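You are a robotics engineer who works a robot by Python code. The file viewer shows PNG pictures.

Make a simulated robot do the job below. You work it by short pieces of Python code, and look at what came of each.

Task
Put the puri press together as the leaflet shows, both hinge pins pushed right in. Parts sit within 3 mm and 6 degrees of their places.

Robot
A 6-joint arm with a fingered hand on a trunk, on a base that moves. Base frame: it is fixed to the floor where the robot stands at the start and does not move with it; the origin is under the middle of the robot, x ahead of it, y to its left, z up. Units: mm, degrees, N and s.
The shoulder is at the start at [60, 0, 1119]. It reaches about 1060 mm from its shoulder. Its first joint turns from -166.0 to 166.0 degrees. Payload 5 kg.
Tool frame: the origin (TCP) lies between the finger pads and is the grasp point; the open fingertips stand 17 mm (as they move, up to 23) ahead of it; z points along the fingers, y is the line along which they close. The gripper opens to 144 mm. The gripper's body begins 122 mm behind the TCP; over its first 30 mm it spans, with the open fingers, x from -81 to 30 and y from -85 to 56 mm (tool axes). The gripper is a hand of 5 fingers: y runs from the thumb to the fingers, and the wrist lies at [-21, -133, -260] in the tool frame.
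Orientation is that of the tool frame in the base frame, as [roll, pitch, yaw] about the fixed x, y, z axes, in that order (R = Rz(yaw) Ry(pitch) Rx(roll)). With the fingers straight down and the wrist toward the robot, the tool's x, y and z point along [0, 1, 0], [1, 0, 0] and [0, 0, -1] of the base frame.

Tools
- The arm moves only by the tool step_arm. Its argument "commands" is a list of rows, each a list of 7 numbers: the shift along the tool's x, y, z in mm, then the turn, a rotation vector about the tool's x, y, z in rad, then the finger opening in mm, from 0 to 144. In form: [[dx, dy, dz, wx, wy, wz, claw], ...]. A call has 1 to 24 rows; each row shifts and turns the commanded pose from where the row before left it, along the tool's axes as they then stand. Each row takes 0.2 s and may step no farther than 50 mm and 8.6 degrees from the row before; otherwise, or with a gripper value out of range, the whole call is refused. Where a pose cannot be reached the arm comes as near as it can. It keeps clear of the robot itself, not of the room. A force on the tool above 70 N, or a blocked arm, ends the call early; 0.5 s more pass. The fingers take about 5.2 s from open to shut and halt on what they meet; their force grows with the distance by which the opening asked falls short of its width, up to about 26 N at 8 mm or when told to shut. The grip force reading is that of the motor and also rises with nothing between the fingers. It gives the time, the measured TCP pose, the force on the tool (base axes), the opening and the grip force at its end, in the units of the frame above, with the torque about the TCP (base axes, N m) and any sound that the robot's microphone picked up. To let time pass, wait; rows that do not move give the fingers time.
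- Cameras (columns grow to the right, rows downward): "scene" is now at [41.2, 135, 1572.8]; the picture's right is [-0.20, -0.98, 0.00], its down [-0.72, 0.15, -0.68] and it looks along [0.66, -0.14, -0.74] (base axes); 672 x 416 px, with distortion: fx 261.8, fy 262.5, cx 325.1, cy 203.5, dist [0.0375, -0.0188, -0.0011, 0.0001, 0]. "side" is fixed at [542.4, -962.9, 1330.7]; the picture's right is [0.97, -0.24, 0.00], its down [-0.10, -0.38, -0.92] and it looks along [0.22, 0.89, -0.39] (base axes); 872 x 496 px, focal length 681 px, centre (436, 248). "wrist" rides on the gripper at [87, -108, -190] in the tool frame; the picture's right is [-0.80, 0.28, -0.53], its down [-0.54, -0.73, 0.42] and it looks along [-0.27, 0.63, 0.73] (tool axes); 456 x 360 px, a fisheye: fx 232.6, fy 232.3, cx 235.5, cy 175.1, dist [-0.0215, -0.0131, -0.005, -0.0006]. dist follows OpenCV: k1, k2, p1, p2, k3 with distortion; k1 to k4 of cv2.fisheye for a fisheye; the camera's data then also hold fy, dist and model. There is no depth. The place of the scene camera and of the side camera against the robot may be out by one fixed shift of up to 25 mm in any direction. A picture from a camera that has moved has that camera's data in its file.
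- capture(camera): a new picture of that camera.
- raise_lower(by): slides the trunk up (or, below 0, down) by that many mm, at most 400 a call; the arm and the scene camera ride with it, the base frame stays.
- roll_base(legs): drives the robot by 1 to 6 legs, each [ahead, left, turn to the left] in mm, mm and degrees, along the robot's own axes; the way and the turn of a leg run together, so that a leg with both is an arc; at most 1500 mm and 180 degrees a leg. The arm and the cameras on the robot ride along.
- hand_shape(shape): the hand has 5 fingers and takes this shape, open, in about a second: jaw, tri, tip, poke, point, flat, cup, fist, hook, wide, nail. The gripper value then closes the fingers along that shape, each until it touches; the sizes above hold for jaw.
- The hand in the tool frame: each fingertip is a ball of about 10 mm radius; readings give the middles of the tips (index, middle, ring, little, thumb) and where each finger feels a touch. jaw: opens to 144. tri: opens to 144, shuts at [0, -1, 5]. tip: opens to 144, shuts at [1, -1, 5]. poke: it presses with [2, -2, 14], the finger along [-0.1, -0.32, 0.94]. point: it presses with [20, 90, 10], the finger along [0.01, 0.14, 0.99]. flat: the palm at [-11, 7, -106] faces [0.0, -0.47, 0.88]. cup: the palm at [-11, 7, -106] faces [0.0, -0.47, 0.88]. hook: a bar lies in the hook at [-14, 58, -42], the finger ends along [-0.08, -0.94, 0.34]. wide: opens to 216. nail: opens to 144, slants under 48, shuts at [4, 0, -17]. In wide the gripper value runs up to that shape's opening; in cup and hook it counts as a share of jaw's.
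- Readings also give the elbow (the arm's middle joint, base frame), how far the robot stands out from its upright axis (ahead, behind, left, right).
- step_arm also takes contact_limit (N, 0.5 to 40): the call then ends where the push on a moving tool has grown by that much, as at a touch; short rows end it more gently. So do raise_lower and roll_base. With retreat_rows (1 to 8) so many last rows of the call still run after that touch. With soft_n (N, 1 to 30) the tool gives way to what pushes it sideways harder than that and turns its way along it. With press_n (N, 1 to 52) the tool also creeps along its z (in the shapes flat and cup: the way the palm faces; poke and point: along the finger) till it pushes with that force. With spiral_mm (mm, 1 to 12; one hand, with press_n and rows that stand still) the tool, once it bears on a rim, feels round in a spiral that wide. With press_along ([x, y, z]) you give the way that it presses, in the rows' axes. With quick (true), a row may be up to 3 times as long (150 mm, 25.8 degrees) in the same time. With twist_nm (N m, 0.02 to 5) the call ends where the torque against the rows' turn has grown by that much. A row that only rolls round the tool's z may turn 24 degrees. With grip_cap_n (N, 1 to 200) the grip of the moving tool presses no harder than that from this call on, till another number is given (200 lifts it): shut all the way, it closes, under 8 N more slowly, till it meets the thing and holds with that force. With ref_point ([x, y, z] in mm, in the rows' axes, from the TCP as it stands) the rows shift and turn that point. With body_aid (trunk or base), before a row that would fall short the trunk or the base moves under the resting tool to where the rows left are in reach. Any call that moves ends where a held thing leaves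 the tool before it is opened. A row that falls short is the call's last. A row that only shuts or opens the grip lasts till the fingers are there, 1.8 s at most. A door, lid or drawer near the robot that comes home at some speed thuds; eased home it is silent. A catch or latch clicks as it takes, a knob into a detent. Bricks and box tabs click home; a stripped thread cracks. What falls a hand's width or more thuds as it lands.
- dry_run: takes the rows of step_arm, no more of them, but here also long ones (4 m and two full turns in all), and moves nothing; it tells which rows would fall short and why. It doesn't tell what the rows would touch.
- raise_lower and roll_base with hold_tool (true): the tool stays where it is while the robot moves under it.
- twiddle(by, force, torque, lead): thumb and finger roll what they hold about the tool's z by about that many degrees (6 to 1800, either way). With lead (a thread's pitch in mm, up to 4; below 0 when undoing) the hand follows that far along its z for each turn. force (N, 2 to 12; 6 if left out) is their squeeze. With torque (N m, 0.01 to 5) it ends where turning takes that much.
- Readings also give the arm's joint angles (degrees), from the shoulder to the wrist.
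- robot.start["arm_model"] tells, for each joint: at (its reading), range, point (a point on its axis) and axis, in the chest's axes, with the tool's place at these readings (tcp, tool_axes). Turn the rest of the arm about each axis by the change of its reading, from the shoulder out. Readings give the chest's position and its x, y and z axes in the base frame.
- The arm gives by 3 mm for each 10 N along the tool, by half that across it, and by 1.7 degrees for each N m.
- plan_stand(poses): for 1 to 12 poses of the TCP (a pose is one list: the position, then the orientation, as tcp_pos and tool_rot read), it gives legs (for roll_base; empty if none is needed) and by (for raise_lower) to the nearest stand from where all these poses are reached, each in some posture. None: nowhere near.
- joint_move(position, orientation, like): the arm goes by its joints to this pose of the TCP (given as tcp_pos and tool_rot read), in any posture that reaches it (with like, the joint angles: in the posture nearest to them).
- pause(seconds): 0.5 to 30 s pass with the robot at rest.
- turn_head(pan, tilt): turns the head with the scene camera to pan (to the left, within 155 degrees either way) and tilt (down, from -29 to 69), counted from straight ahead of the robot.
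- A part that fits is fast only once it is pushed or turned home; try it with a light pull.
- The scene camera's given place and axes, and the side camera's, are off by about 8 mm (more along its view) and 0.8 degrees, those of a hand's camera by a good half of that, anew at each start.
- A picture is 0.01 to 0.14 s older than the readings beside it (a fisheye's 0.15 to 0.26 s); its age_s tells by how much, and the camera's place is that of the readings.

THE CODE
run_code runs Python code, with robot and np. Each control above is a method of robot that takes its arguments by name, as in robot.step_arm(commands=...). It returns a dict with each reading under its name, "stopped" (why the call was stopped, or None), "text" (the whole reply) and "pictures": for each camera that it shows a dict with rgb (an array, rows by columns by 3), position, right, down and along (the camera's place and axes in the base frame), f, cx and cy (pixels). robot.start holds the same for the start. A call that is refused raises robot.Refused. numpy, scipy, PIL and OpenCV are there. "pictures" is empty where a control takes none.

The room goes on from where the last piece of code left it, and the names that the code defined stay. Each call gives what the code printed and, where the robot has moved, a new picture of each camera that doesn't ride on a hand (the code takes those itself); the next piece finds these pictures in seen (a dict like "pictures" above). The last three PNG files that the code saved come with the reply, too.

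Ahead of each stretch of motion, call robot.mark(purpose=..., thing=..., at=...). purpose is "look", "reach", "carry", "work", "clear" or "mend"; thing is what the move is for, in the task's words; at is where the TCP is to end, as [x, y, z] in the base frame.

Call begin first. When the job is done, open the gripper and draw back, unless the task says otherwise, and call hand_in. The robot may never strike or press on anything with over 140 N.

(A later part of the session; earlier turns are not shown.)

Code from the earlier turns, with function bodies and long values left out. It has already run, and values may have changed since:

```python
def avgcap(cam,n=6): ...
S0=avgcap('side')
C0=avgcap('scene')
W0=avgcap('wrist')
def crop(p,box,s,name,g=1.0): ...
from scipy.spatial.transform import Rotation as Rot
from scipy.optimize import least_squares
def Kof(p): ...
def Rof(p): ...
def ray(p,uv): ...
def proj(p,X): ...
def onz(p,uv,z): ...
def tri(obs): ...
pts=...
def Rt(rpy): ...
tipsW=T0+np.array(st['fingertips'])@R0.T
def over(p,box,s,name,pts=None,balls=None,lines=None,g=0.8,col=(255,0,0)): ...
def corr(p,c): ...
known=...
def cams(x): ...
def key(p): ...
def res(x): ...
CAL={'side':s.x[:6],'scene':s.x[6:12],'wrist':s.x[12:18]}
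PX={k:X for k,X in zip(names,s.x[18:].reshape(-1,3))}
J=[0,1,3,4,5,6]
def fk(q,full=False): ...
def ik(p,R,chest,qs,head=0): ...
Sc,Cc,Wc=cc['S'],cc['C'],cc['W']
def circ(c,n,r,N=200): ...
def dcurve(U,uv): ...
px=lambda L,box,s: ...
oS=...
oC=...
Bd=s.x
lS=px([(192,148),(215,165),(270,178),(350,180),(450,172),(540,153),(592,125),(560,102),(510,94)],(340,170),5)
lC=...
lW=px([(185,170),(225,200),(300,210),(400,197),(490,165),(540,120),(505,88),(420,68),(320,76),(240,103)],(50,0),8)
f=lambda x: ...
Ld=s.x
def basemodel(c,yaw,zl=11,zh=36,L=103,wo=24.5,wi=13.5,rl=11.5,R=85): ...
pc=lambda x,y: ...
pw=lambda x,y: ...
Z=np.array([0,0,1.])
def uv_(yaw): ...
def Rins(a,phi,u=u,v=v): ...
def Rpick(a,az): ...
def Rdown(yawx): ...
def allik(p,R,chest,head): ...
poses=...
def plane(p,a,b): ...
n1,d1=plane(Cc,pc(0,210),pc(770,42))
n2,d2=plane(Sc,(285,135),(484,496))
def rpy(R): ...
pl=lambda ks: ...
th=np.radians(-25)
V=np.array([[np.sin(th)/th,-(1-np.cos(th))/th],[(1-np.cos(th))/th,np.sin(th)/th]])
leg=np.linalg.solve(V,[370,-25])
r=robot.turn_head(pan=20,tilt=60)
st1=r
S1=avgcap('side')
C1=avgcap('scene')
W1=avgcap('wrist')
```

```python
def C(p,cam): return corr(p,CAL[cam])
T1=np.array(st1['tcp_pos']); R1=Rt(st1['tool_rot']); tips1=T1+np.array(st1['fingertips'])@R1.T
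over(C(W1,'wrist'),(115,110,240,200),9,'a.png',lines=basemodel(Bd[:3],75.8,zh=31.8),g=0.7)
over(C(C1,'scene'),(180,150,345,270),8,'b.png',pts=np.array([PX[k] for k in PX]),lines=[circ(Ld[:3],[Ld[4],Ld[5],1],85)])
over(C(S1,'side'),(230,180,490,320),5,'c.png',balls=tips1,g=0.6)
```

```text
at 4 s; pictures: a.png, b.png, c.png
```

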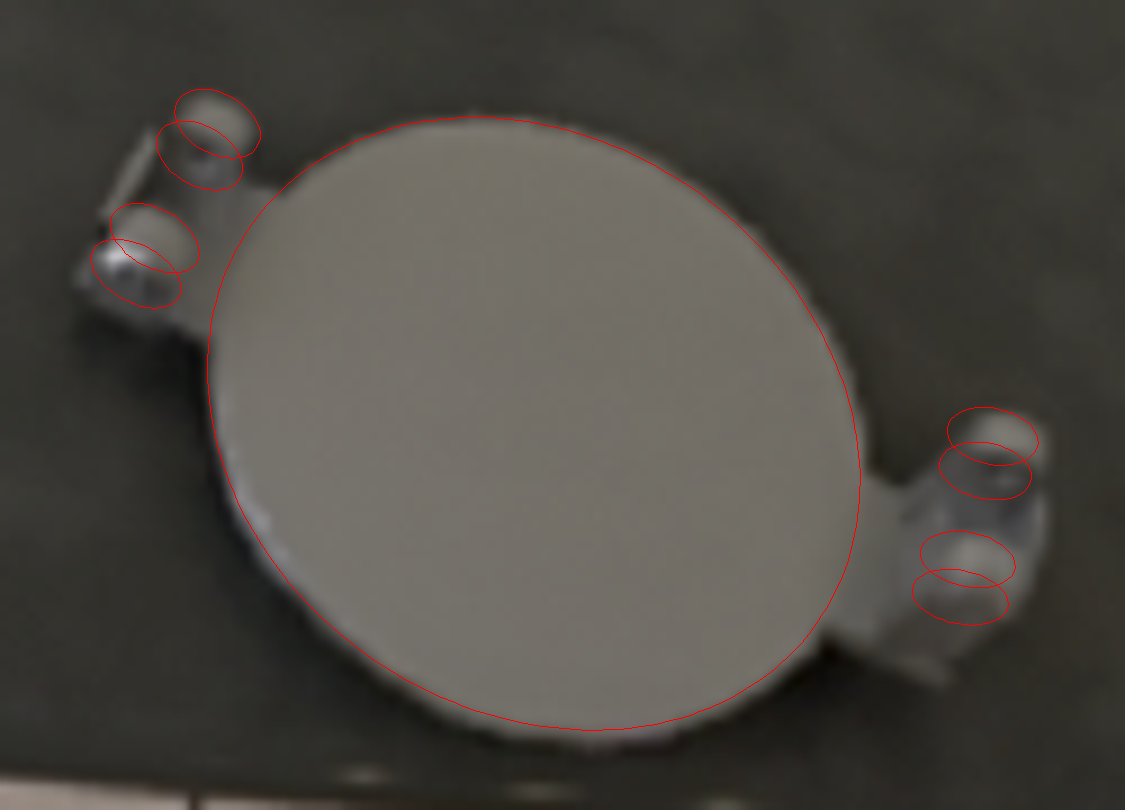

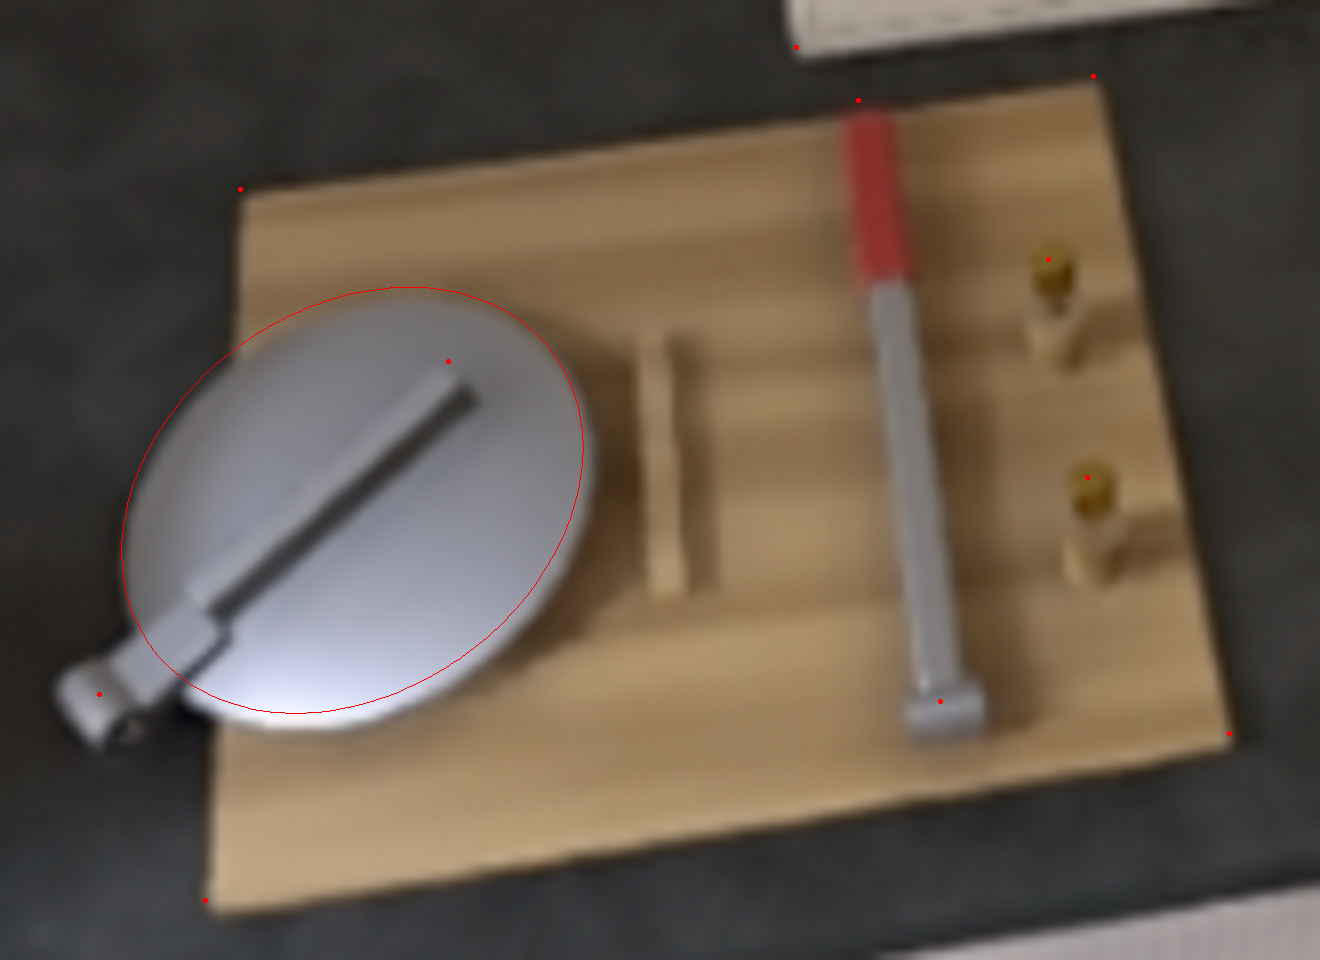

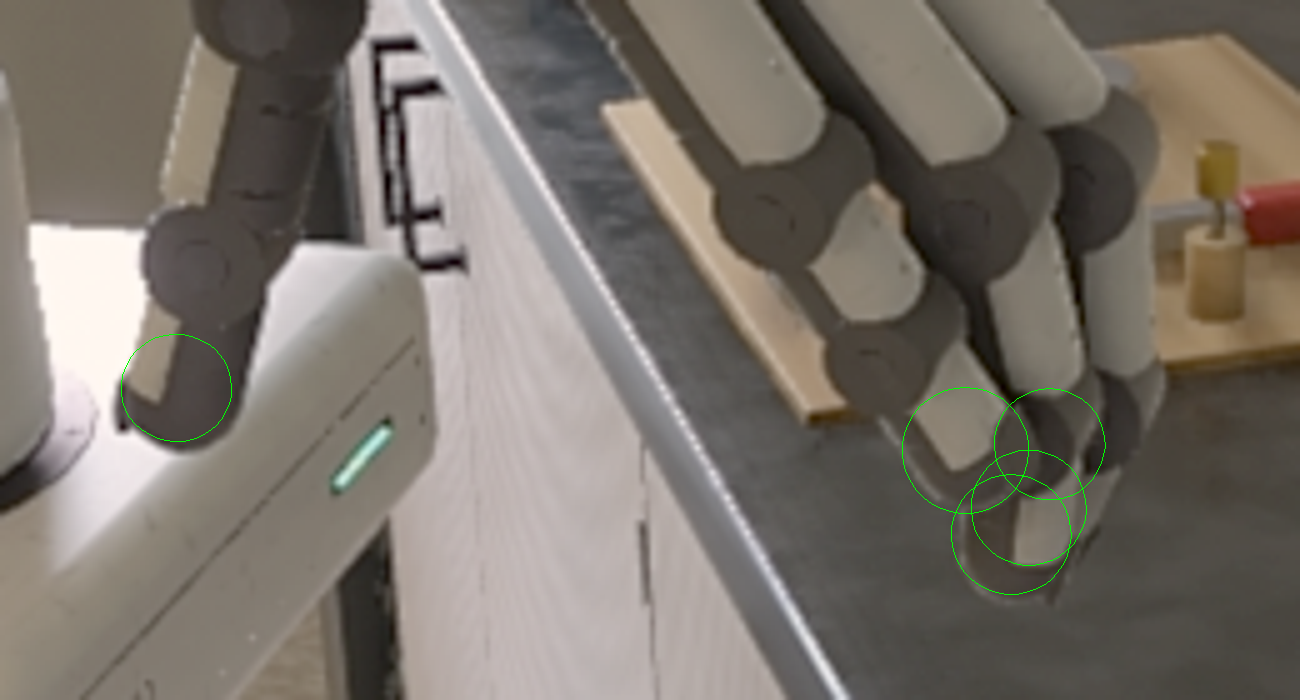

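```python
VIEWS={'S0':(S0,'side'),'C0':(C0,'scene'),'W0':(W0,'wrist'),'C1':(C1,'scene'),'W1':(W1,'wrist')}
OBS=[]
for k in ['b_nr','b_fr','b_nl','b_fl','l_bl','l_br','l_tr','l_tl','pin1','pin2','lev_eye','lev_end','lid_eye','rib_end']:
    for p,uv in pts[k]: OBS.append((k,key(p)+'0',np.array(uv),0.5 if k[1]=='_' or k[:3]=='pin' else 1.0))
def addobs(view,box,s,d,sig=0.5):
    for k,q in d.items(): OBS.append((k,view,px(q,box,s),sig))
addobs('C1',(180,150),8,dict(b_nr=(1233,743),b_fr=(1100,80),b_nl=(210,915),b_fl=(243,197),l_bl=(797,58),pin1=(1093,487),pin2=(1053,268)))
addobs('C1',(180,150),8,dict(lev_eye=(945,712),lev_end=(866,108),lid_eye=(100,703),rib_end=(452,370)),1.0)
addobs('C1',(0,0),2,dict(l_br=(803,281),l_tr=(819,71),l_tl=(522,100)),0.7)
addobs('W1',(0,0),2.5,dict(l_br=(275,153)),0.7)
KN=[(k+'0',tipsW[i],np.array(uv),1.2) for k,i,uv in known]+[('S0',tips1[i],px(q,(230,180),5),1.2) for i,q in[(4,(185,393)),(1,(1015,543)),(3,(968,452))]]
DISC=[('S0',oS),('C0',oC),('W1',px([(290,185),(370,135),(480,115),(600,137),(720,203),(810,300),(860,410),(850,570),(780,670),(680,720),(560,730),(430,692),(300,600),(230,490),(207,370),(230,260)],(115,110),9))]
def camx(x,name):
    p,cam=VIEWS[name]
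    q=corr(p,x[{'side':0,'scene':6,'wrist':12}[cam]:][:6])
    if cam=='scene': q['position']=q['position']+x[18:21]
    if cam!='side': i=25+6*list(VIEWS).index(name); q=corr(q,x[i:i+6])
    return q
def bundle():
    global CAL,PX,Bd,BX
    nm=sorted({o[0] for o in OBS}); n0=25+6*len(VIEWS)
    def res(x):
        c={k:camx(x,k) for k in VIEWS}; X=dict(zip(nm,x[n0:].reshape(-1,3))); r=[]
        for k,vw,uv,sg in OBS: r.append((proj(c[vw],X[k])-uv)/sg)
        for vw,Xk,uv,sg in KN: r.append((proj(c[vw],Xk)-uv)/sg)
        for vw,o in DISC: r.append(dcurve(proj(c[vw],circ(x[21:24],Z,x[24],120)),o)/0.6)
        r.append(x[:21]/np.array([15,15,15,.6,.6,.6]+[5,5,9,.6,.6,.6]+[3,3,5,.4,.4,.4]+[14]*3))
        r.append(x[25:n0]/np.tile([.6,.6,.6,.07,.07,.07],len(VIEWS)))
        zb=np.array([X[k][2] for k in nm if k[:2]=='b_']); r.append((zb-zb.mean())/.3); r.append([(X['l_bl'][2]-X['l_br'][2])/.3,(X['l_tl'][2]-X['l_tr'][2])/.3,(X['pin1'][2]-X['pin2'][2])/.3])
        return np.concatenate(r)
    x0=np.r_[np.zeros(21),Bd,np.zeros(6*len(VIEWS)),np.concatenate([PX[k] if k in PX else tri([(VIEWS[o[1]][0],o[2]) for o in OBS if o[0]==k])[0] for k in nm])]
    s=least_squares(res,x0,loss='soft_l1',f_scale=2,max_nfev=30); BX=s.x
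    CAL={'side':s.x[:6],'scene':s.x[6:12],'wrist':s.x[12:18],'shift':s.x[18:21]}; Bd=s.x[21:25]; PX.update(zip(nm,s.x[n0:].reshape(-1,3)))
    print(s.cost,len(s.fun),CAL,Bd); print({k:PX[k].round(1).tolist() for k in nm})
def C(p,cam):
    q=corr(p,CAL[cam])
    if cam=='scene': q['position']=q['position']+CAL['shift']
    return q
bundle()
V_=lambda n:camx(BX,n)
lC1=px([(128,540),(170,420),(270,330),(400,293),(520,325),(590,440),(560,570),(460,680),(320,725),(200,700)],(180,150),8)
f=lambda x:np.concatenate([dcurve(proj(V_(c),circ(x[:3],[x[3],x[4],1],Bd[3])),o) for c,o in(('S0',lS),('C0',lC),('W0',lW),('C1',lC1))])
s=least_squares(f,[860,390,870,0,0]); print(s.x); 
def frame(xd,n): n=np.array(n,float)/np.linalg.norm(n); x=np.array(xd,float); x=x-n*(x@n); x/=np.linalg.norm(x); return np.array([x,np.cross(n,x),n]).T
Lc=s.x[:3]; LR=frame(PX['lid_eye']-Lc,[s.x[3],s.x[4],1]); print(LR,(PX['lid_eye']-Lc)@LR,(PX['rib_end']-Lc)@LR)
def box(lo,hi):
    c=np.array([[x,y,z] for x in(lo[0],hi[0]) for y in(lo[1],hi[1]) for z in(lo[2],hi[2])],float)
    return [np.linspace(c[i],c[j],8) for i in range(8) for j in range(i+1,8) if bin(i^j).count('1')==1]
def lidmodel(c,R,rib=(-52,62,6,20),ez=6,ex=103.5,ew=12.5,er=11):
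    Ls=[circ([0,0,0],Z,85.3)]+box([rib[0],-rib[2],0],[rib[1],rib[2],rib[3]])+[circ([ex,w,ez],[0,1,0],er,30) for w in(-ew,ew)]
    return [c+L@R.T for L in Ls]
over(V_('S0'),(365,175,475,225),12,'a.png',lines=lidmodel(Lc,LR),g=0.7)
over(V_('C1'),(180,180,270,250),12,'b.png',lines=lidmodel(Lc,LR),g=0.7)
```

```text
34.176921830993216 244 {'side': array([ 15.24,  -8.81, -14.42,  -0.07,   0.14,   0.43]), 'scene': array([-0.65, -0.53,  7.7 , -0.33,  0.14,  0.14]), 'wrist': array([-2.08,  0.48, -2.03,  0.11, -0.13, -0.12]), 'shift': array([  9.67,   3.23, -11.13])} [ 827.22 -413.13  869.55   85.65]
{'b_fl': [1007.3, 451.3, 854.6], 'b_fr': [1032.9, 110.3, 854.7], 'b_nl': [716.5, 427.8, 854.5], 'b_nr': [742.5, 86.5, 854.5], 'l_bl': [1063.8, 233.1, 849.6], 'l_br': [1096.6, -189.0, 849.6], 'l_tl': [1213.6, 241.9, 1115.0], 'l_tr': [1245.9, -177.1, 1115.0], 'lev_end': [1012.5, 203.9, 875.5], 'lev_eye': [758.3, 184.1, 866.9], 'lid_eye': [791.8, 471.7, 859.5], 'pin1': [815.9, 127.8, 911.3], 'pin2': [905.5, 135.1, 911.4], 'rib_end': [895.5, 351.9, 891.2]}
[861.27 390.66 864.83  -0.02   0.12]
[[-0.65 -0.76 -0.02]
 [ 0.75 -0.65  0.12]
 [-0.11  0.06  0.99]] [106.64  -0.     5.95] [-54.14   0.75  20.84]
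at 4 s; pictures: a.png, b.png
```

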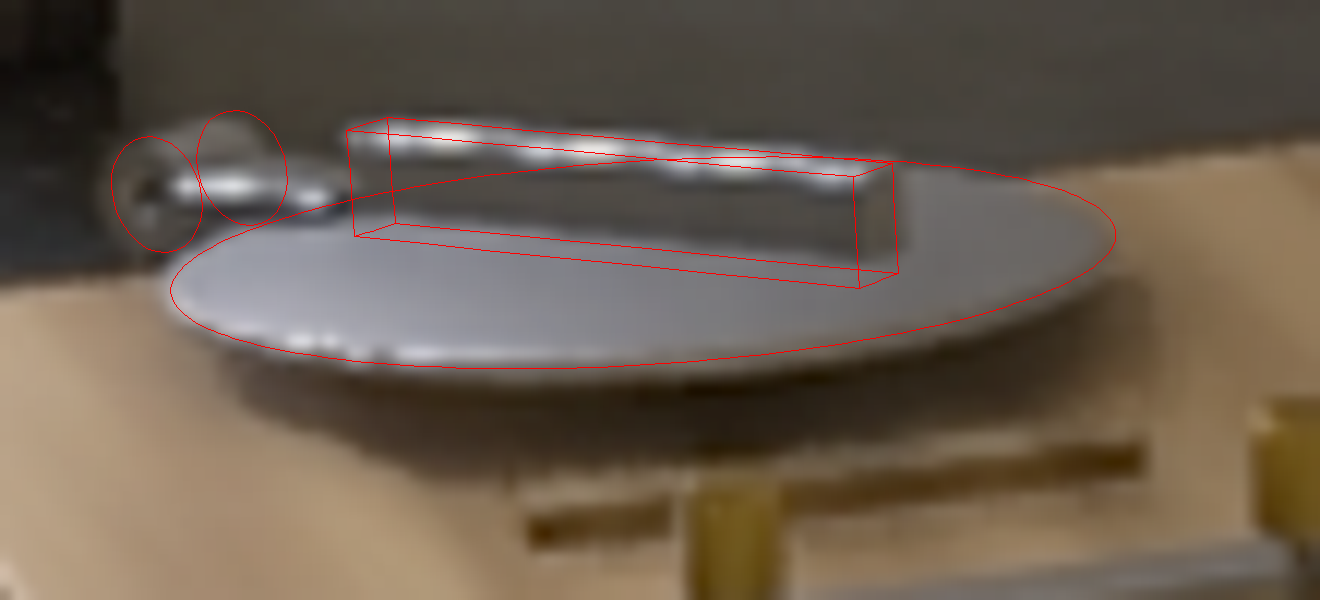

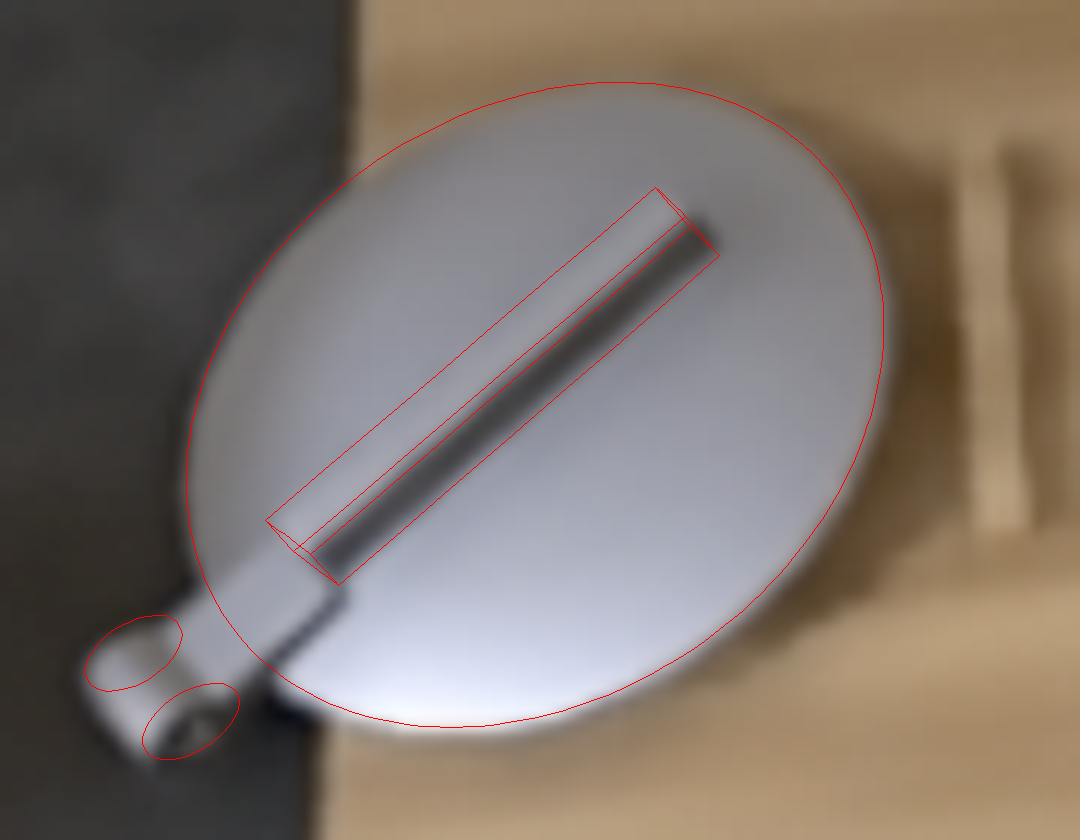

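```python
from scipy.spatial.transform import Slerp, RotationSpline
from scipy.interpolate import CubicSpline, PchipInterpolator
last=st1
def cur(): return np.array(last['tcp_pos'],float),Rt(last['tool_rot'])
def chest(): return np.array(last['chest position'],float),last['robot x, y, heading'][2]
def fkw(q):
    c,h=chest(); Rc=Rot.from_euler('z',h,degrees=True).as_matrix(); p,R=fk(q); return c+Rc@p,Rc@R
def rows_of(path,claw,start=None):
    p,R=start if start is not None else cur(); rows=[]; claw=np.broadcast_to(claw,len(path))
    for (p2,R2),g in zip(path,claw):
        rows.append([float(x) for x in np.r_[R.T@(p2-p),Rot.from_matrix(R.T@R2).as_rotvec(),g]]); p,R=np.array(p2,float),R2
    return rows
def ease(N,a=0.2,b=0.25):
    t=(np.arange(N)+.5)/N; w=np.minimum(1,np.minimum(t/a if a else 1,(1-t)/b if b else 1)); w=0.15+0.85*w*np.ones(N); return np.cumsum(w)/w.sum()
def resample(dense,step=42,ang=7.5,a=0.2,b=0.25):
    ps=np.array([d[0] for d in dense]); Rs=Rot.from_matrix(np.array([d[1] for d in dense]))
    ds=np.maximum(np.linalg.norm(np.diff(ps,axis=0),axis=1)/step,np.degrees((Rs[:-1].inv()*Rs[1:]).magnitude())/ang)+1e-9; s=np.r_[0,np.cumsum(ds)]
    N=max(1,int(np.ceil(s[-1])))
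    while np.diff(np.r_[0,ease(N,a,b)]).max()*s[-1]>1.02: N+=1
    t=np.minimum(ease(N,a,b)*s[-1],s[-1]); sl=Slerp(s,Rs)
    return [(np.array([np.interp(x,s,ps[:,i]) for i in range(3)]),sl(x).as_matrix()) for x in t]
def lin(A,B,n=20):
    sl=Slerp([0,1],Rot.from_matrix([A[1],B[1]])); return [((1-t)*np.array(A[0],float)+t*np.array(B[0],float),sl(t).as_matrix()) for t in np.linspace(0,1,n)]
def jdense(A,B,qa,qb,n=60):
    ea=(A[0]-fkw(qa)[0],Rot.from_matrix(A[1]@fkw(qa)[1].T).as_rotvec()); eb=(B[0]-fkw(qb)[0],Rot.from_matrix(B[1]@fkw(qb)[1].T).as_rotvec()); out=[]
    for t in np.linspace(0,1,n):
        p,R=fkw((1-t)*np.array(qa)+t*np.array(qb)); out.append((p+(1-t)*ea[0]+t*eb[0],Rot.from_rotvec((1-t)*ea[1]+t*eb[1]).as_matrix()@R))
    return out
def track(path,q=None,every=3):
    q=np.array(last['joint angles']) if q is None else q; c,h=chest()
    for i,(p,R) in enumerate(path):
        q,e=ik(p,R,c,q,h)
        if i%every==0 or i==len(path)-1 or e>1: print(i,np.round(p),q[J].round(),round(e,1))
    return q
def show(r,keys=('stopped','time','tcp_pos','tool_rot','ft_force','moment','grip_width','grip_force','fingertips','joint angles')):
    skip=('elbow','trunk travel','robot x','stands out','chest','head pan')
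    print('stopped:',r['stopped']); print('\n'.join(l for l in r['text'].split('\n') if not l.startswith(skip)))
def run(rows,quiet=False,**kw):
    global last
    for i in range(0,len(rows),24):
        last=robot.step_arm(commands=rows[i:i+24],**kw)
        if last['stopped']: break
    if not quiet: show(last)
    return last
Rg=np.array([LR[:,0],-LR[:,1],-LR[:,2]]).T
pg=Lc+LR@[7,0,21]
pre=(pg+LR[:,2]*55,Rg)
print(pg,[q[J].round() for q in allik(*pre,*chest())],[q[J].round() for q in allik(pg,Rg,*chest())])
qb=[q for q in allik(*pre,*chest()) if q[5]>0][0]
path=resample(jdense(cur(),pre,last['joint angles'],qb),step=49,ang=8.3,a=0.12,b=0.15); print(len(path)); track(path)
print(robot.dry_run(commands=rows_of(path,26)[:24])['text'])
```

```text
[856.29 398.46 884.93] [array([-74.,  22., 107., -33.,  24.,  23.]), array([ -74.,   22.,  107.,  159.,  -24., -145.])] [array([-74.,  26., 109., -42.,  17.,  36.]), array([ -74.,   26.,  109.,  146.,  -17., -135.])]
23
0 [ 631. -405. 1085.] [ 51. -16. 129.  22.  59. -88.] 0.0
3 [ 737. -349. 1056.] [ 29. -10. 125.  12.  52. -68.] 0.0
6 [ 845. -252. 1030.] [  5.  -3. 121.   1.  46. -47.] 0.0
9 [ 921. -129. 1007.] [-15.   4. 117.  -7.  41. -30.] 0.0
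12 [959.  11. 988.] [-32.   9. 114. -15.  36. -14.] 0.0
15 [957. 157. 971.] [-48.  14. 111. -22.  31.   0.] 0.0
18 [917. 297. 954.] [-63.  18. 109. -28.  27.  13.] 0.0
21 [863. 394. 941.] [-73.  21. 107. -33.  25.  22.] 0.0
22 [855. 405. 940.] [-74.  22. 107. -33.  24.  23.] 0.0
every row is in reach
fingertips at the last pose, as now bent (base frame): [[911.0, 465.0, 930.0], [928.0, 447.0, 931.0], [944.0, 431.0, 940.0], [955.0, 415.0, 968.0], [792.0, 352.0, 943.0]]
at 4 s; pictures: scene, side
```

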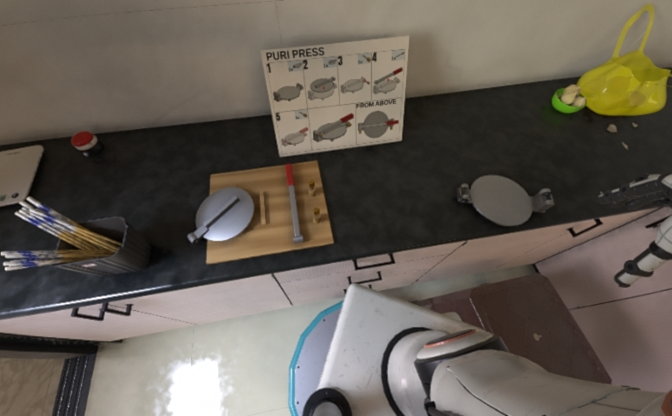

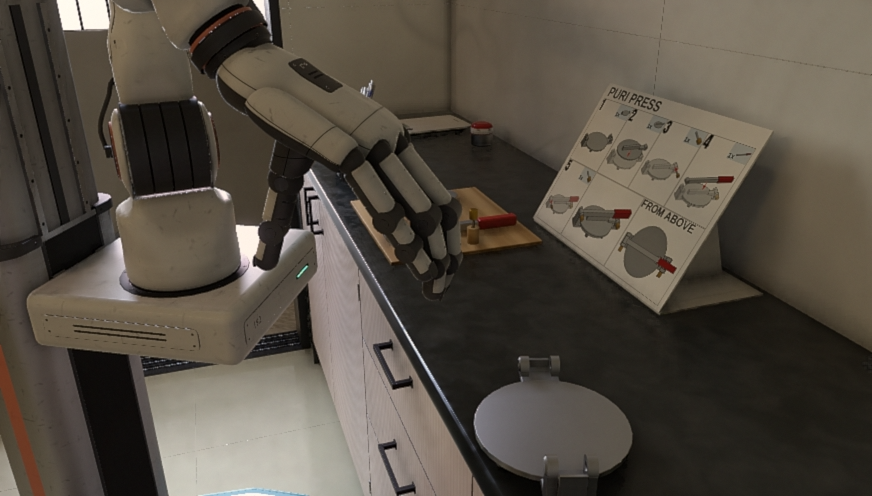

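```python
def bump(dense,off,pw_=1):
    n=len(dense); return [(p+np.array(off)*np.sin(np.pi*(i/(n-1))**pw_),R) for i,(p,R) in enumerate(dense)]
robot.mark(purpose='reach',thing='top plate of the puri press',at=pg.round().tolist())
last=robot.hand_shape(shape='tri'); show(last)
d=bump(bump(jdense(cur(),pre,last['joint angles'],qb),[-60,0,0]),[0,0,30],2)
path=resample(d,step=48,ang=8.3,a=0.15,b=0.18); print(len(path))
run(rows_of(path,28))
S2=avgcap('side'); W2=avgcap('wrist'); st2=last
def tips(r=None):
    r=r or last; return np.array(r['tcp_pos'])+np.array(r['fingertips'])@Rt(r['tool_rot']).T
over(C(W2,'wrist'),(0,0,456,360),2.5,'a.png',lines=lidmodel(Lc,LR),balls=tips(),pts=np.array(list(PX.values())))
```

```text
stopped: None
time: 4.8
tcp_pos: [617.3, -410.2, 1089.1]
tool_rot: [-180.0, 0.1, 64.6]
ft_force: [-0.2, 0.5, 1.1]
moment: [-0.02, 0.04, -0.04]
grip_width: 142.3
grip_force: 0.1
shape: tri
fingertips: [[12.7, 80.2, 5.1], [-11.5, 82.1, 6.3], [-34.9, -10.2, -75.8], [-51.9, -12.7, -81.3], [-0.5, -82.8, 2.9]]
joint angles: [53.8, -17.4, 0.0, 129.8, 23.0, 59.3, -90.4]
23
stopped: None
time: 10.4
tcp_pos: [852.3, 406.0, 940.0]
tool_rot: [-176.4, 5.9, 130.6]
ft_force: [0.4, 0.1, 0.2]
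moment: [0.01, -0.01, 0.01]
grip_width: 28.7
grip_force: 0.1
shape: tri
fingertips: [[12.1, 24.3, 5.3], [-13.7, 24.0, 5.0], [-35.2, -9.8, -79.4], [-50.7, -12.4, -88.8], [0.3, -25.5, 4.4]]
joint angles: [-74.4, 21.1, 0.0, 107.5, -33.9, 24.1, 24.0]
joints allow a turn about the tool's z of: [140.0, 0.0]
at 10 s; pictures: scene, side, a.png
```

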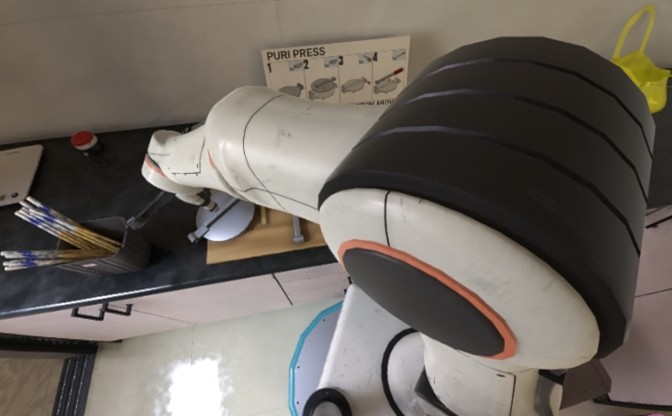

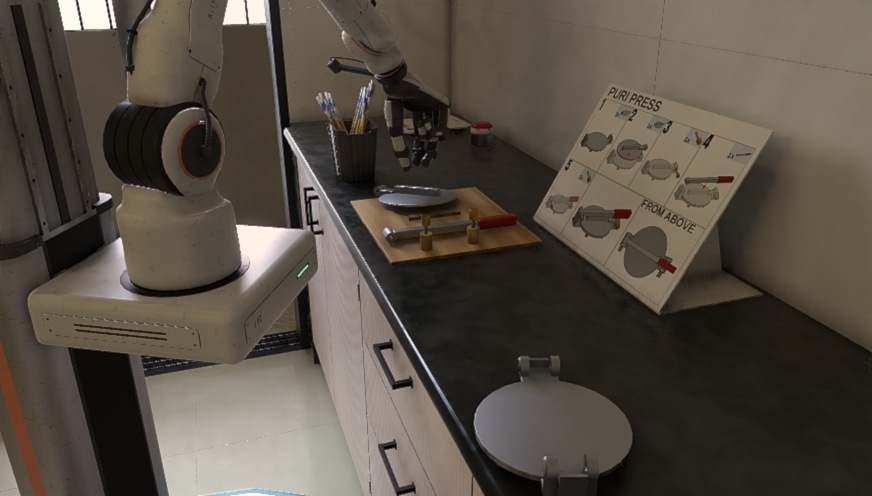

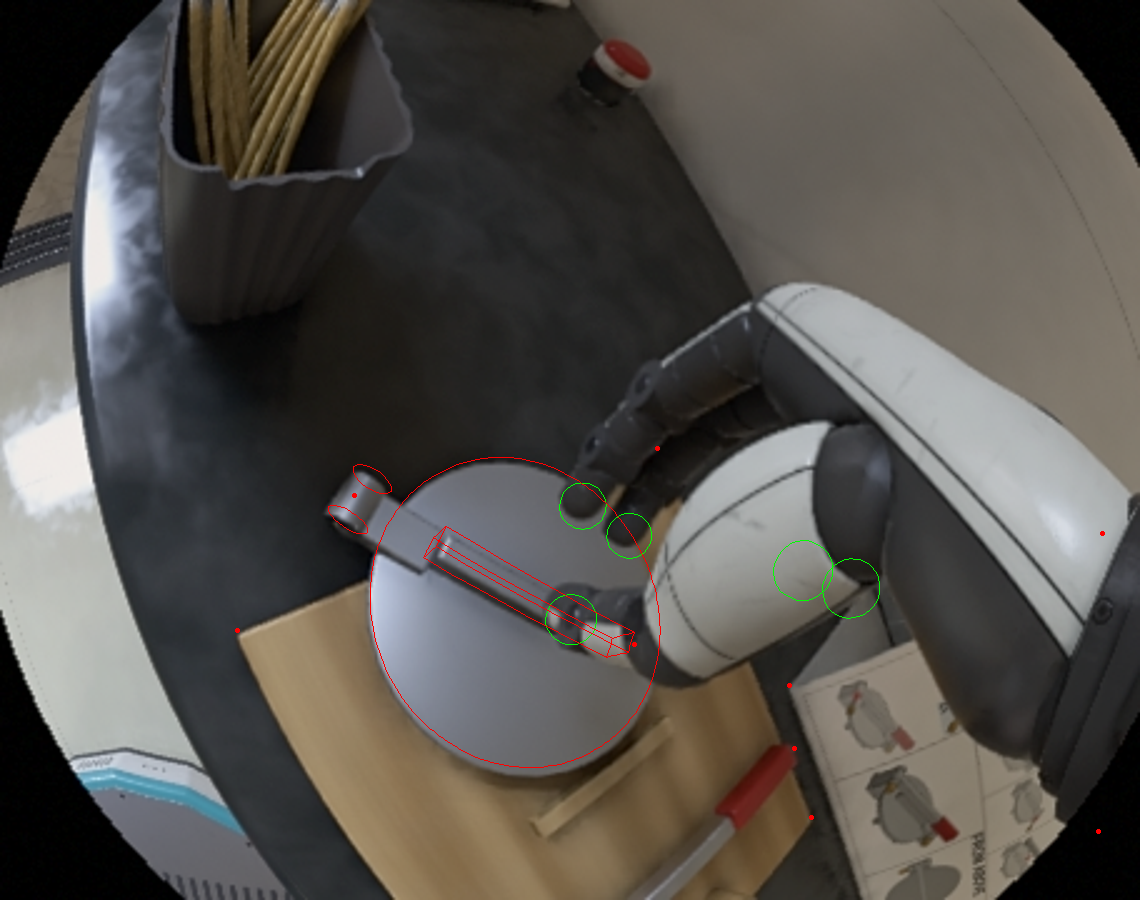

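```python
crop(W2,(90,175,340,350),5.5,'a.png',0.7)
over(C(S2,'side'),(315,40,465,180),8,'b.png',balls=tips(),pts=[C(W2,'wrist')['position']],g=0.6)
crop(W2,(120,175,240,270),11,'c.png',0.7)
```

```text
at 10 s; pictures: a.png, b.png, c.png
```

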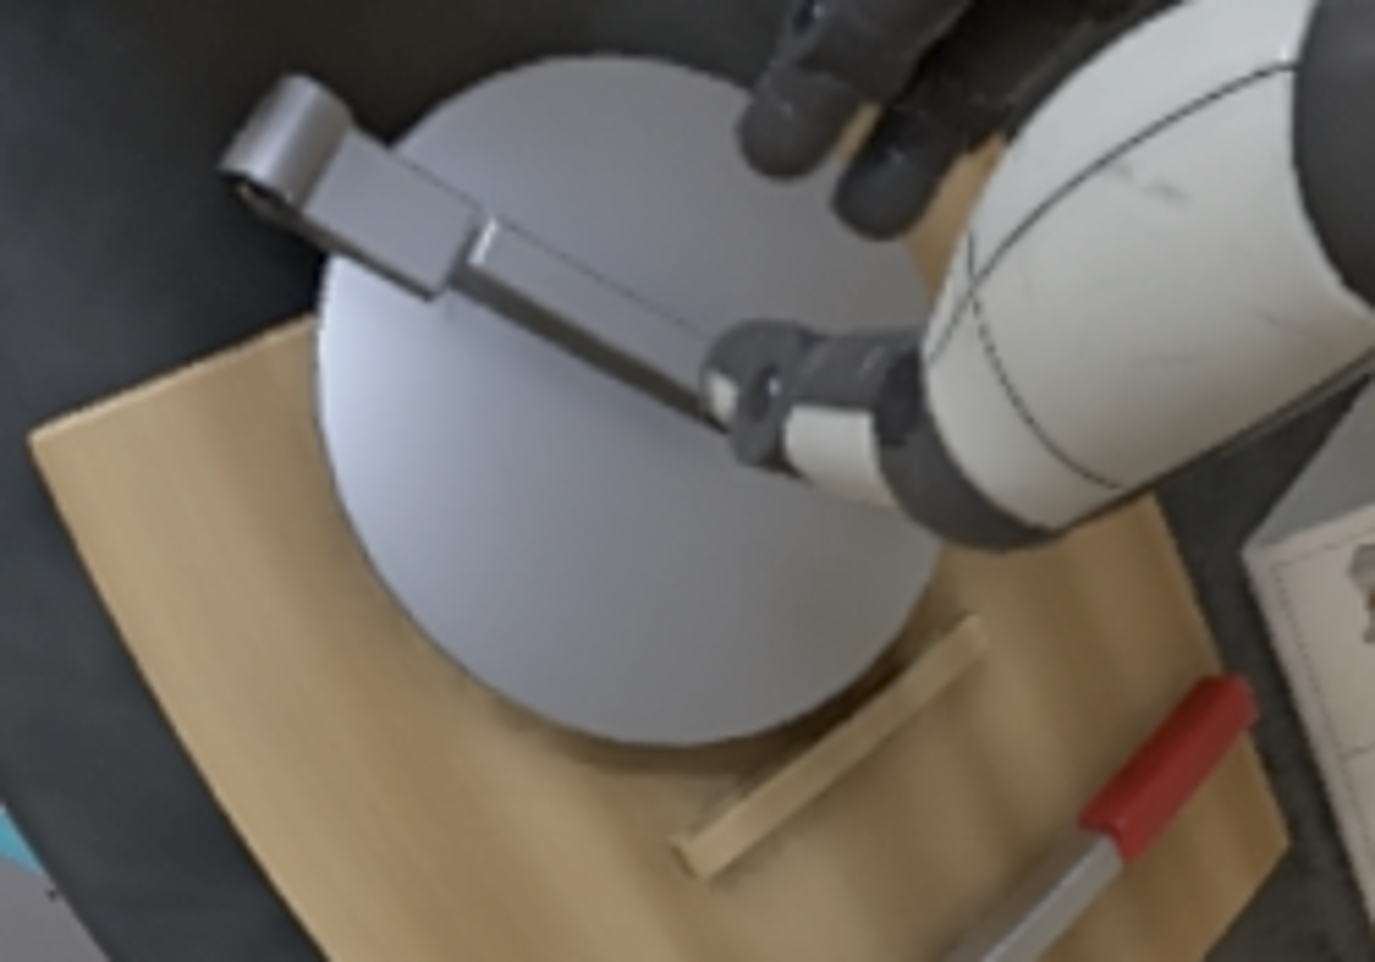

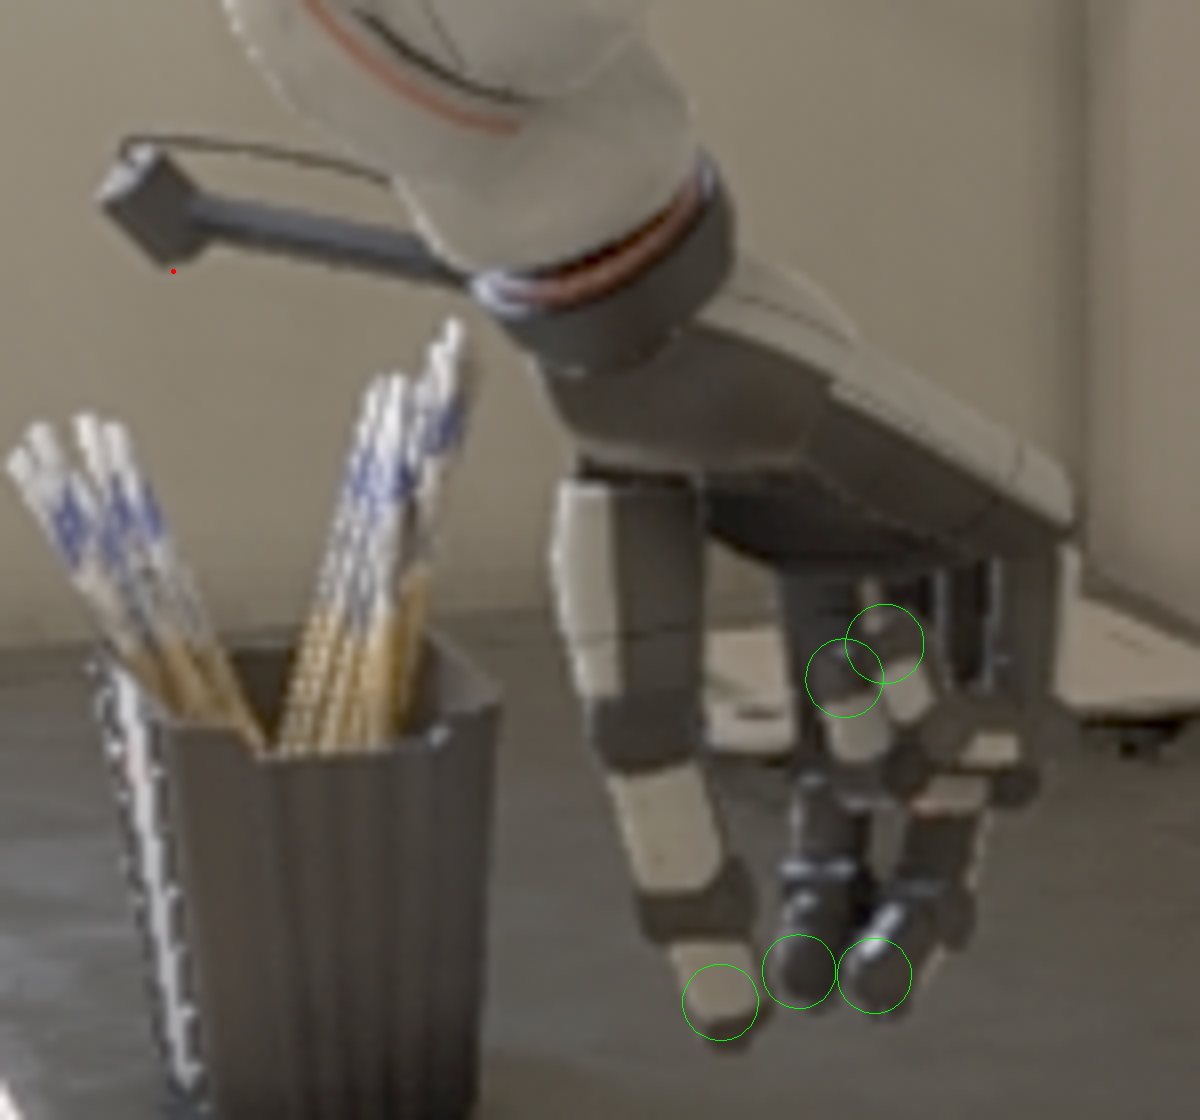

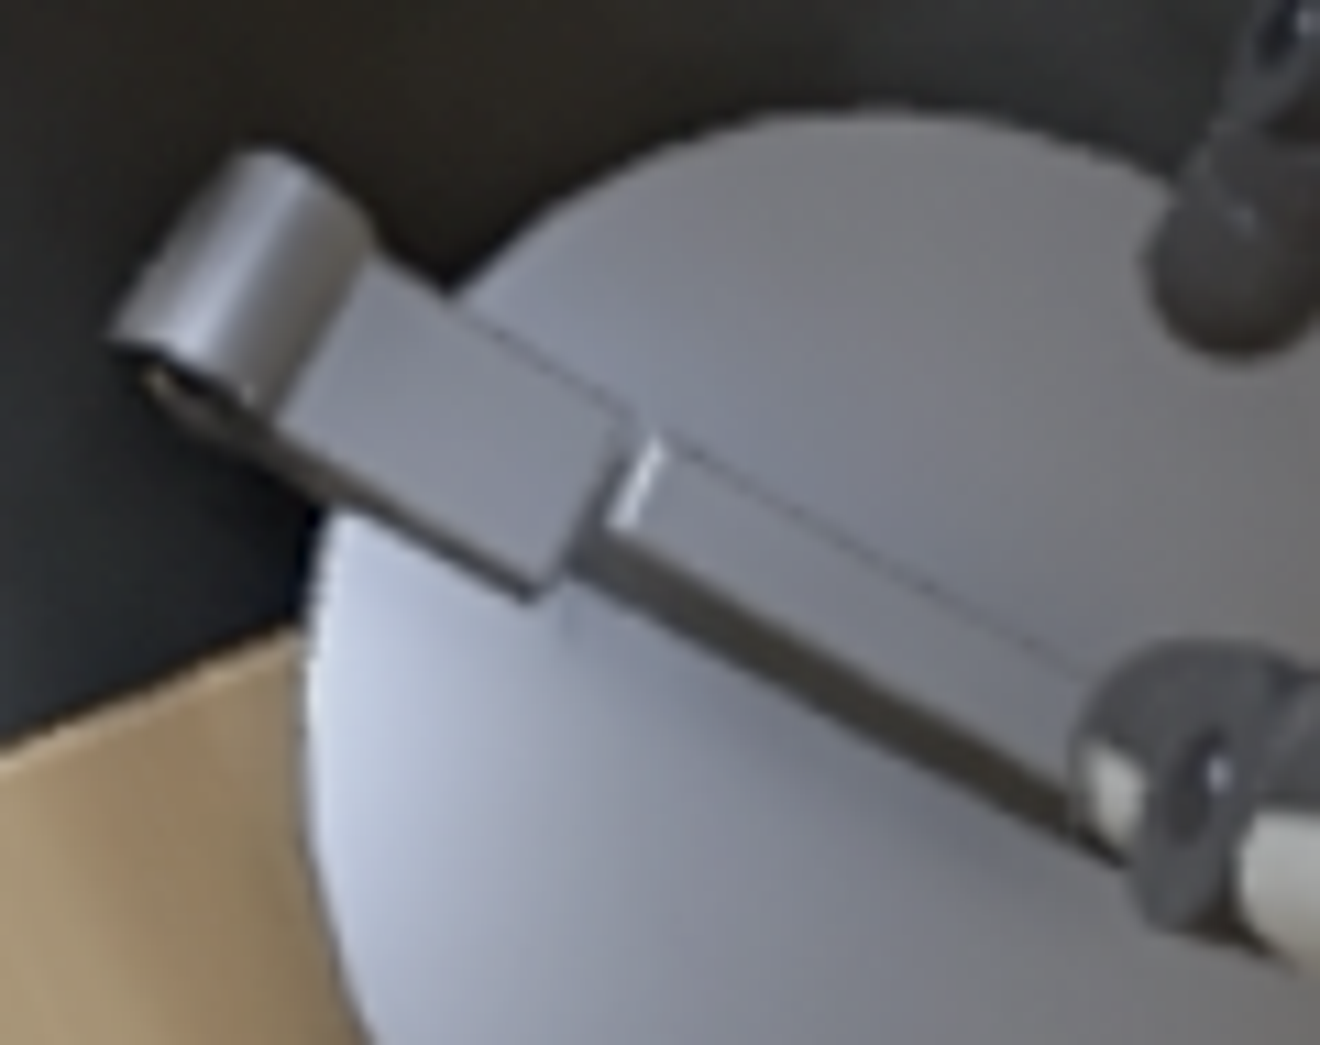

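```python
VIEWS['W2']=(W2,'wrist')
addobs('W2',(90,175),5.5,dict(b_nl=(28,437),l_bl=(1243,553),b_fr=(1290,843)))
addobs('W2',(90,175),5.5,dict(lev_end=(1240,682)),1.5)
t2=tips(st2)
KN+=[('W2',t2[0],px((785,132),(90,175),5.5),1.2),('W2',t2[1],px((880,192),(90,175),5.5),1.2)]+[('S0',t2[i],px(q,(315,40),8),0.7) for i,q in[(4,(727,1008)),(0,(808,975)),(1,(882,980))]]
bundle()
lW2=px([(400,140),(480,85),(590,54),(700,73),(915,265),(330,262),(315,360),(335,460),(400,590),(500,690),(660,745),(800,710),(900,620),(935,555)],(90,175),5.5)
b3=(120,175)
ribL=px([(630,533),(850,662),(1060,785)],b3,11); ribR=px([(675,437),(870,550),(1070,668)],b3,11)
armL=px([(280,428),(400,505),(528,585)],b3,11); armR=px([(378,252),(500,335),(630,412)],b3,11)
eyeL=px([(108,335),(160,345),(215,380),(260,420),(165,410),(230,452)],b3,11); eyeR=px([(245,152),(290,155),(340,195),(372,240)],b3,11)
def seg(a,b): return np.linspace(a,b,30)
def f(x):
    c=x[:3]; R=Rot.from_rotvec(x[3:6]).as_matrix()@LR; w=V_('W2'); T=lambda L:c+np.array(L)@R.T
    rw,rh,aw,ah,ex,ez,ew,er=x[6:]
    r=[dcurve(proj(V_(k),T(circ([0,0,0],Z,Bd[3]))),o)*2 for k,o in(('S0',lS),('C0',lC),('W0',lW),('C1',lC1),('W2',lW2))]
    for o,L in((ribL,seg([-50,rw,rh],[70,rw,rh])),(ribR,seg([-50,-rw,rh],[70,-rw,rh])),(armL,seg([50,aw,ah],[110,aw,ah])),(armR,seg([50,-aw,ah],[110,-aw,ah])),(eyeL,circ([ex,ew,ez],[0,1,0],er)),(eyeR,circ([ex,-ew,ez],[0,1,0],er))):
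        r.append(dcurve(proj(w,T(L)),o)*2)
    r.append((T([ex,0,ez])-PX['lid_eye'])/1.5); r.append([(rh-20)/1.5])
    return np.concatenate(r)
s=least_squares(f,np.r_[Lc,0,0,0,6,20,12,9,104,6,12.5,11]); print(s.x,np.std(s.fun))
Lc=s.x[:3]; LR=Rot.from_rotvec(s.x[3:6]).as_matrix()@LR; LP=s.x[6:]; print(LR)
lm=lambda c,R:lidmodel(c,R,(-54,61,LP[0],LP[1]),LP[5],LP[4],LP[6],LP[7])
over(V_('W2'),(120,175,280,320),7,'a.png',lines=lm(Lc,LR),g=0.7)
```

```text
42.53079695967948 268 {'side': array([ 15.69,  -8.18, -12.37,  -0.01,   0.04,   0.43]), 'scene': array([-1.41,  1.29, 11.3 , -0.3 ,  0.22,  0.15]), 'wrist': array([-2.02,  1.33, -2.42,  0.09, -0.04, -0.1 ]), 'shift': array([ 9.49,  1.56, -9.15])} [ 825.64 -413.5   871.08   85.29]
{'b_fl': [1003.7, 446.8, 856.8], 'b_fr': [1029.2, 107.3, 856.9], 'b_nl': [715.1, 423.5, 856.7], 'b_nr': [740.7, 84.3, 856.7], 'l_bl': [1060.0, 229.5, 851.9], 'l_br': [1093.1, -190.5, 851.8], 'l_tl': [1209.5, 238.9, 1115.6], 'l_tr': [1242.1, -178.4, 1115.6], 'lev_end': [1010.1, 202.5, 876.0], 'lev_eye': [756.4, 181.5, 868.8], 'lid_eye': [789.4, 466.9, 862.1], 'pin1': [813.8, 125.5, 913.0], 'pin2': [903.0, 132.7, 913.0], 'rib_end': [892.6, 348.1, 893.4]}
[858.92 386.3  866.72  -0.    -0.    -0.03   6.45  17.    12.28   1.02 104.58   9.95  14.56  11.78] 1.5541578253709503
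[[-0.63 -0.78 -0.02]
 [ 0.77 -0.63  0.13]
 [-0.11  0.07  0.99]]
at 10 s; pictures: a.png
```

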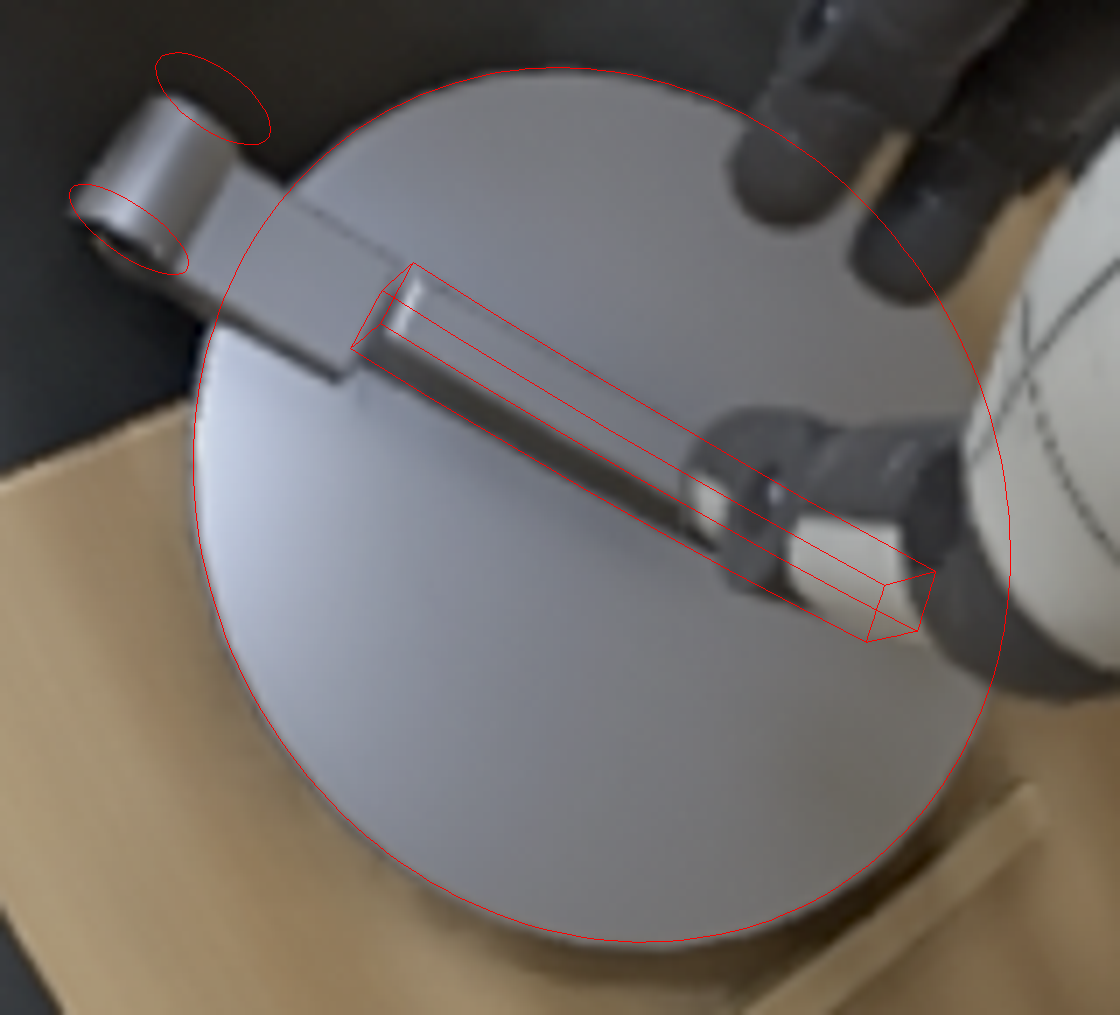

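```python
LR=frame(PX['lid_eye']-Lc,LR[:,2])
best=None
for dz in(4,6):
  for yw in(-0.01,0,0.01):
    s=least_squares(f,np.r_[Lc,0,0,yw,6,20,12,9,105,dz,12.5,11.5],x_scale=np.r_[1,1,1,.01,.01,.01,np.ones(8)],loss='soft_l1',max_nfev=40)
    if best is None or s.cost<best.cost: best=s
s=best; print(s.x,np.std(s.fun))
Lc=s.x[:3]; LR=Rot.from_rotvec(s.x[3:6]).as_matrix()@LR; LP=s.x[6:]; print(LR)
over(V_('W2'),(120,175,280,320),7,'a.png',lines=lm(Lc,LR),g=0.7)
over(V_('S0'),(365,175,475,225),12,'b.png',lines=lm(Lc,LR),g=0.7)
```

```text
[858.45 386.16 867.15   0.01   0.     0.     6.35  19.47  11.93   7.18 105.02   4.06  12.95   9.95] 0.7901169095171011
[[-0.65 -0.76 -0.01]
 [ 0.75 -0.65  0.12]
 [-0.1   0.07  0.99]]
at 10 s; pictures: a.png, b.png
```

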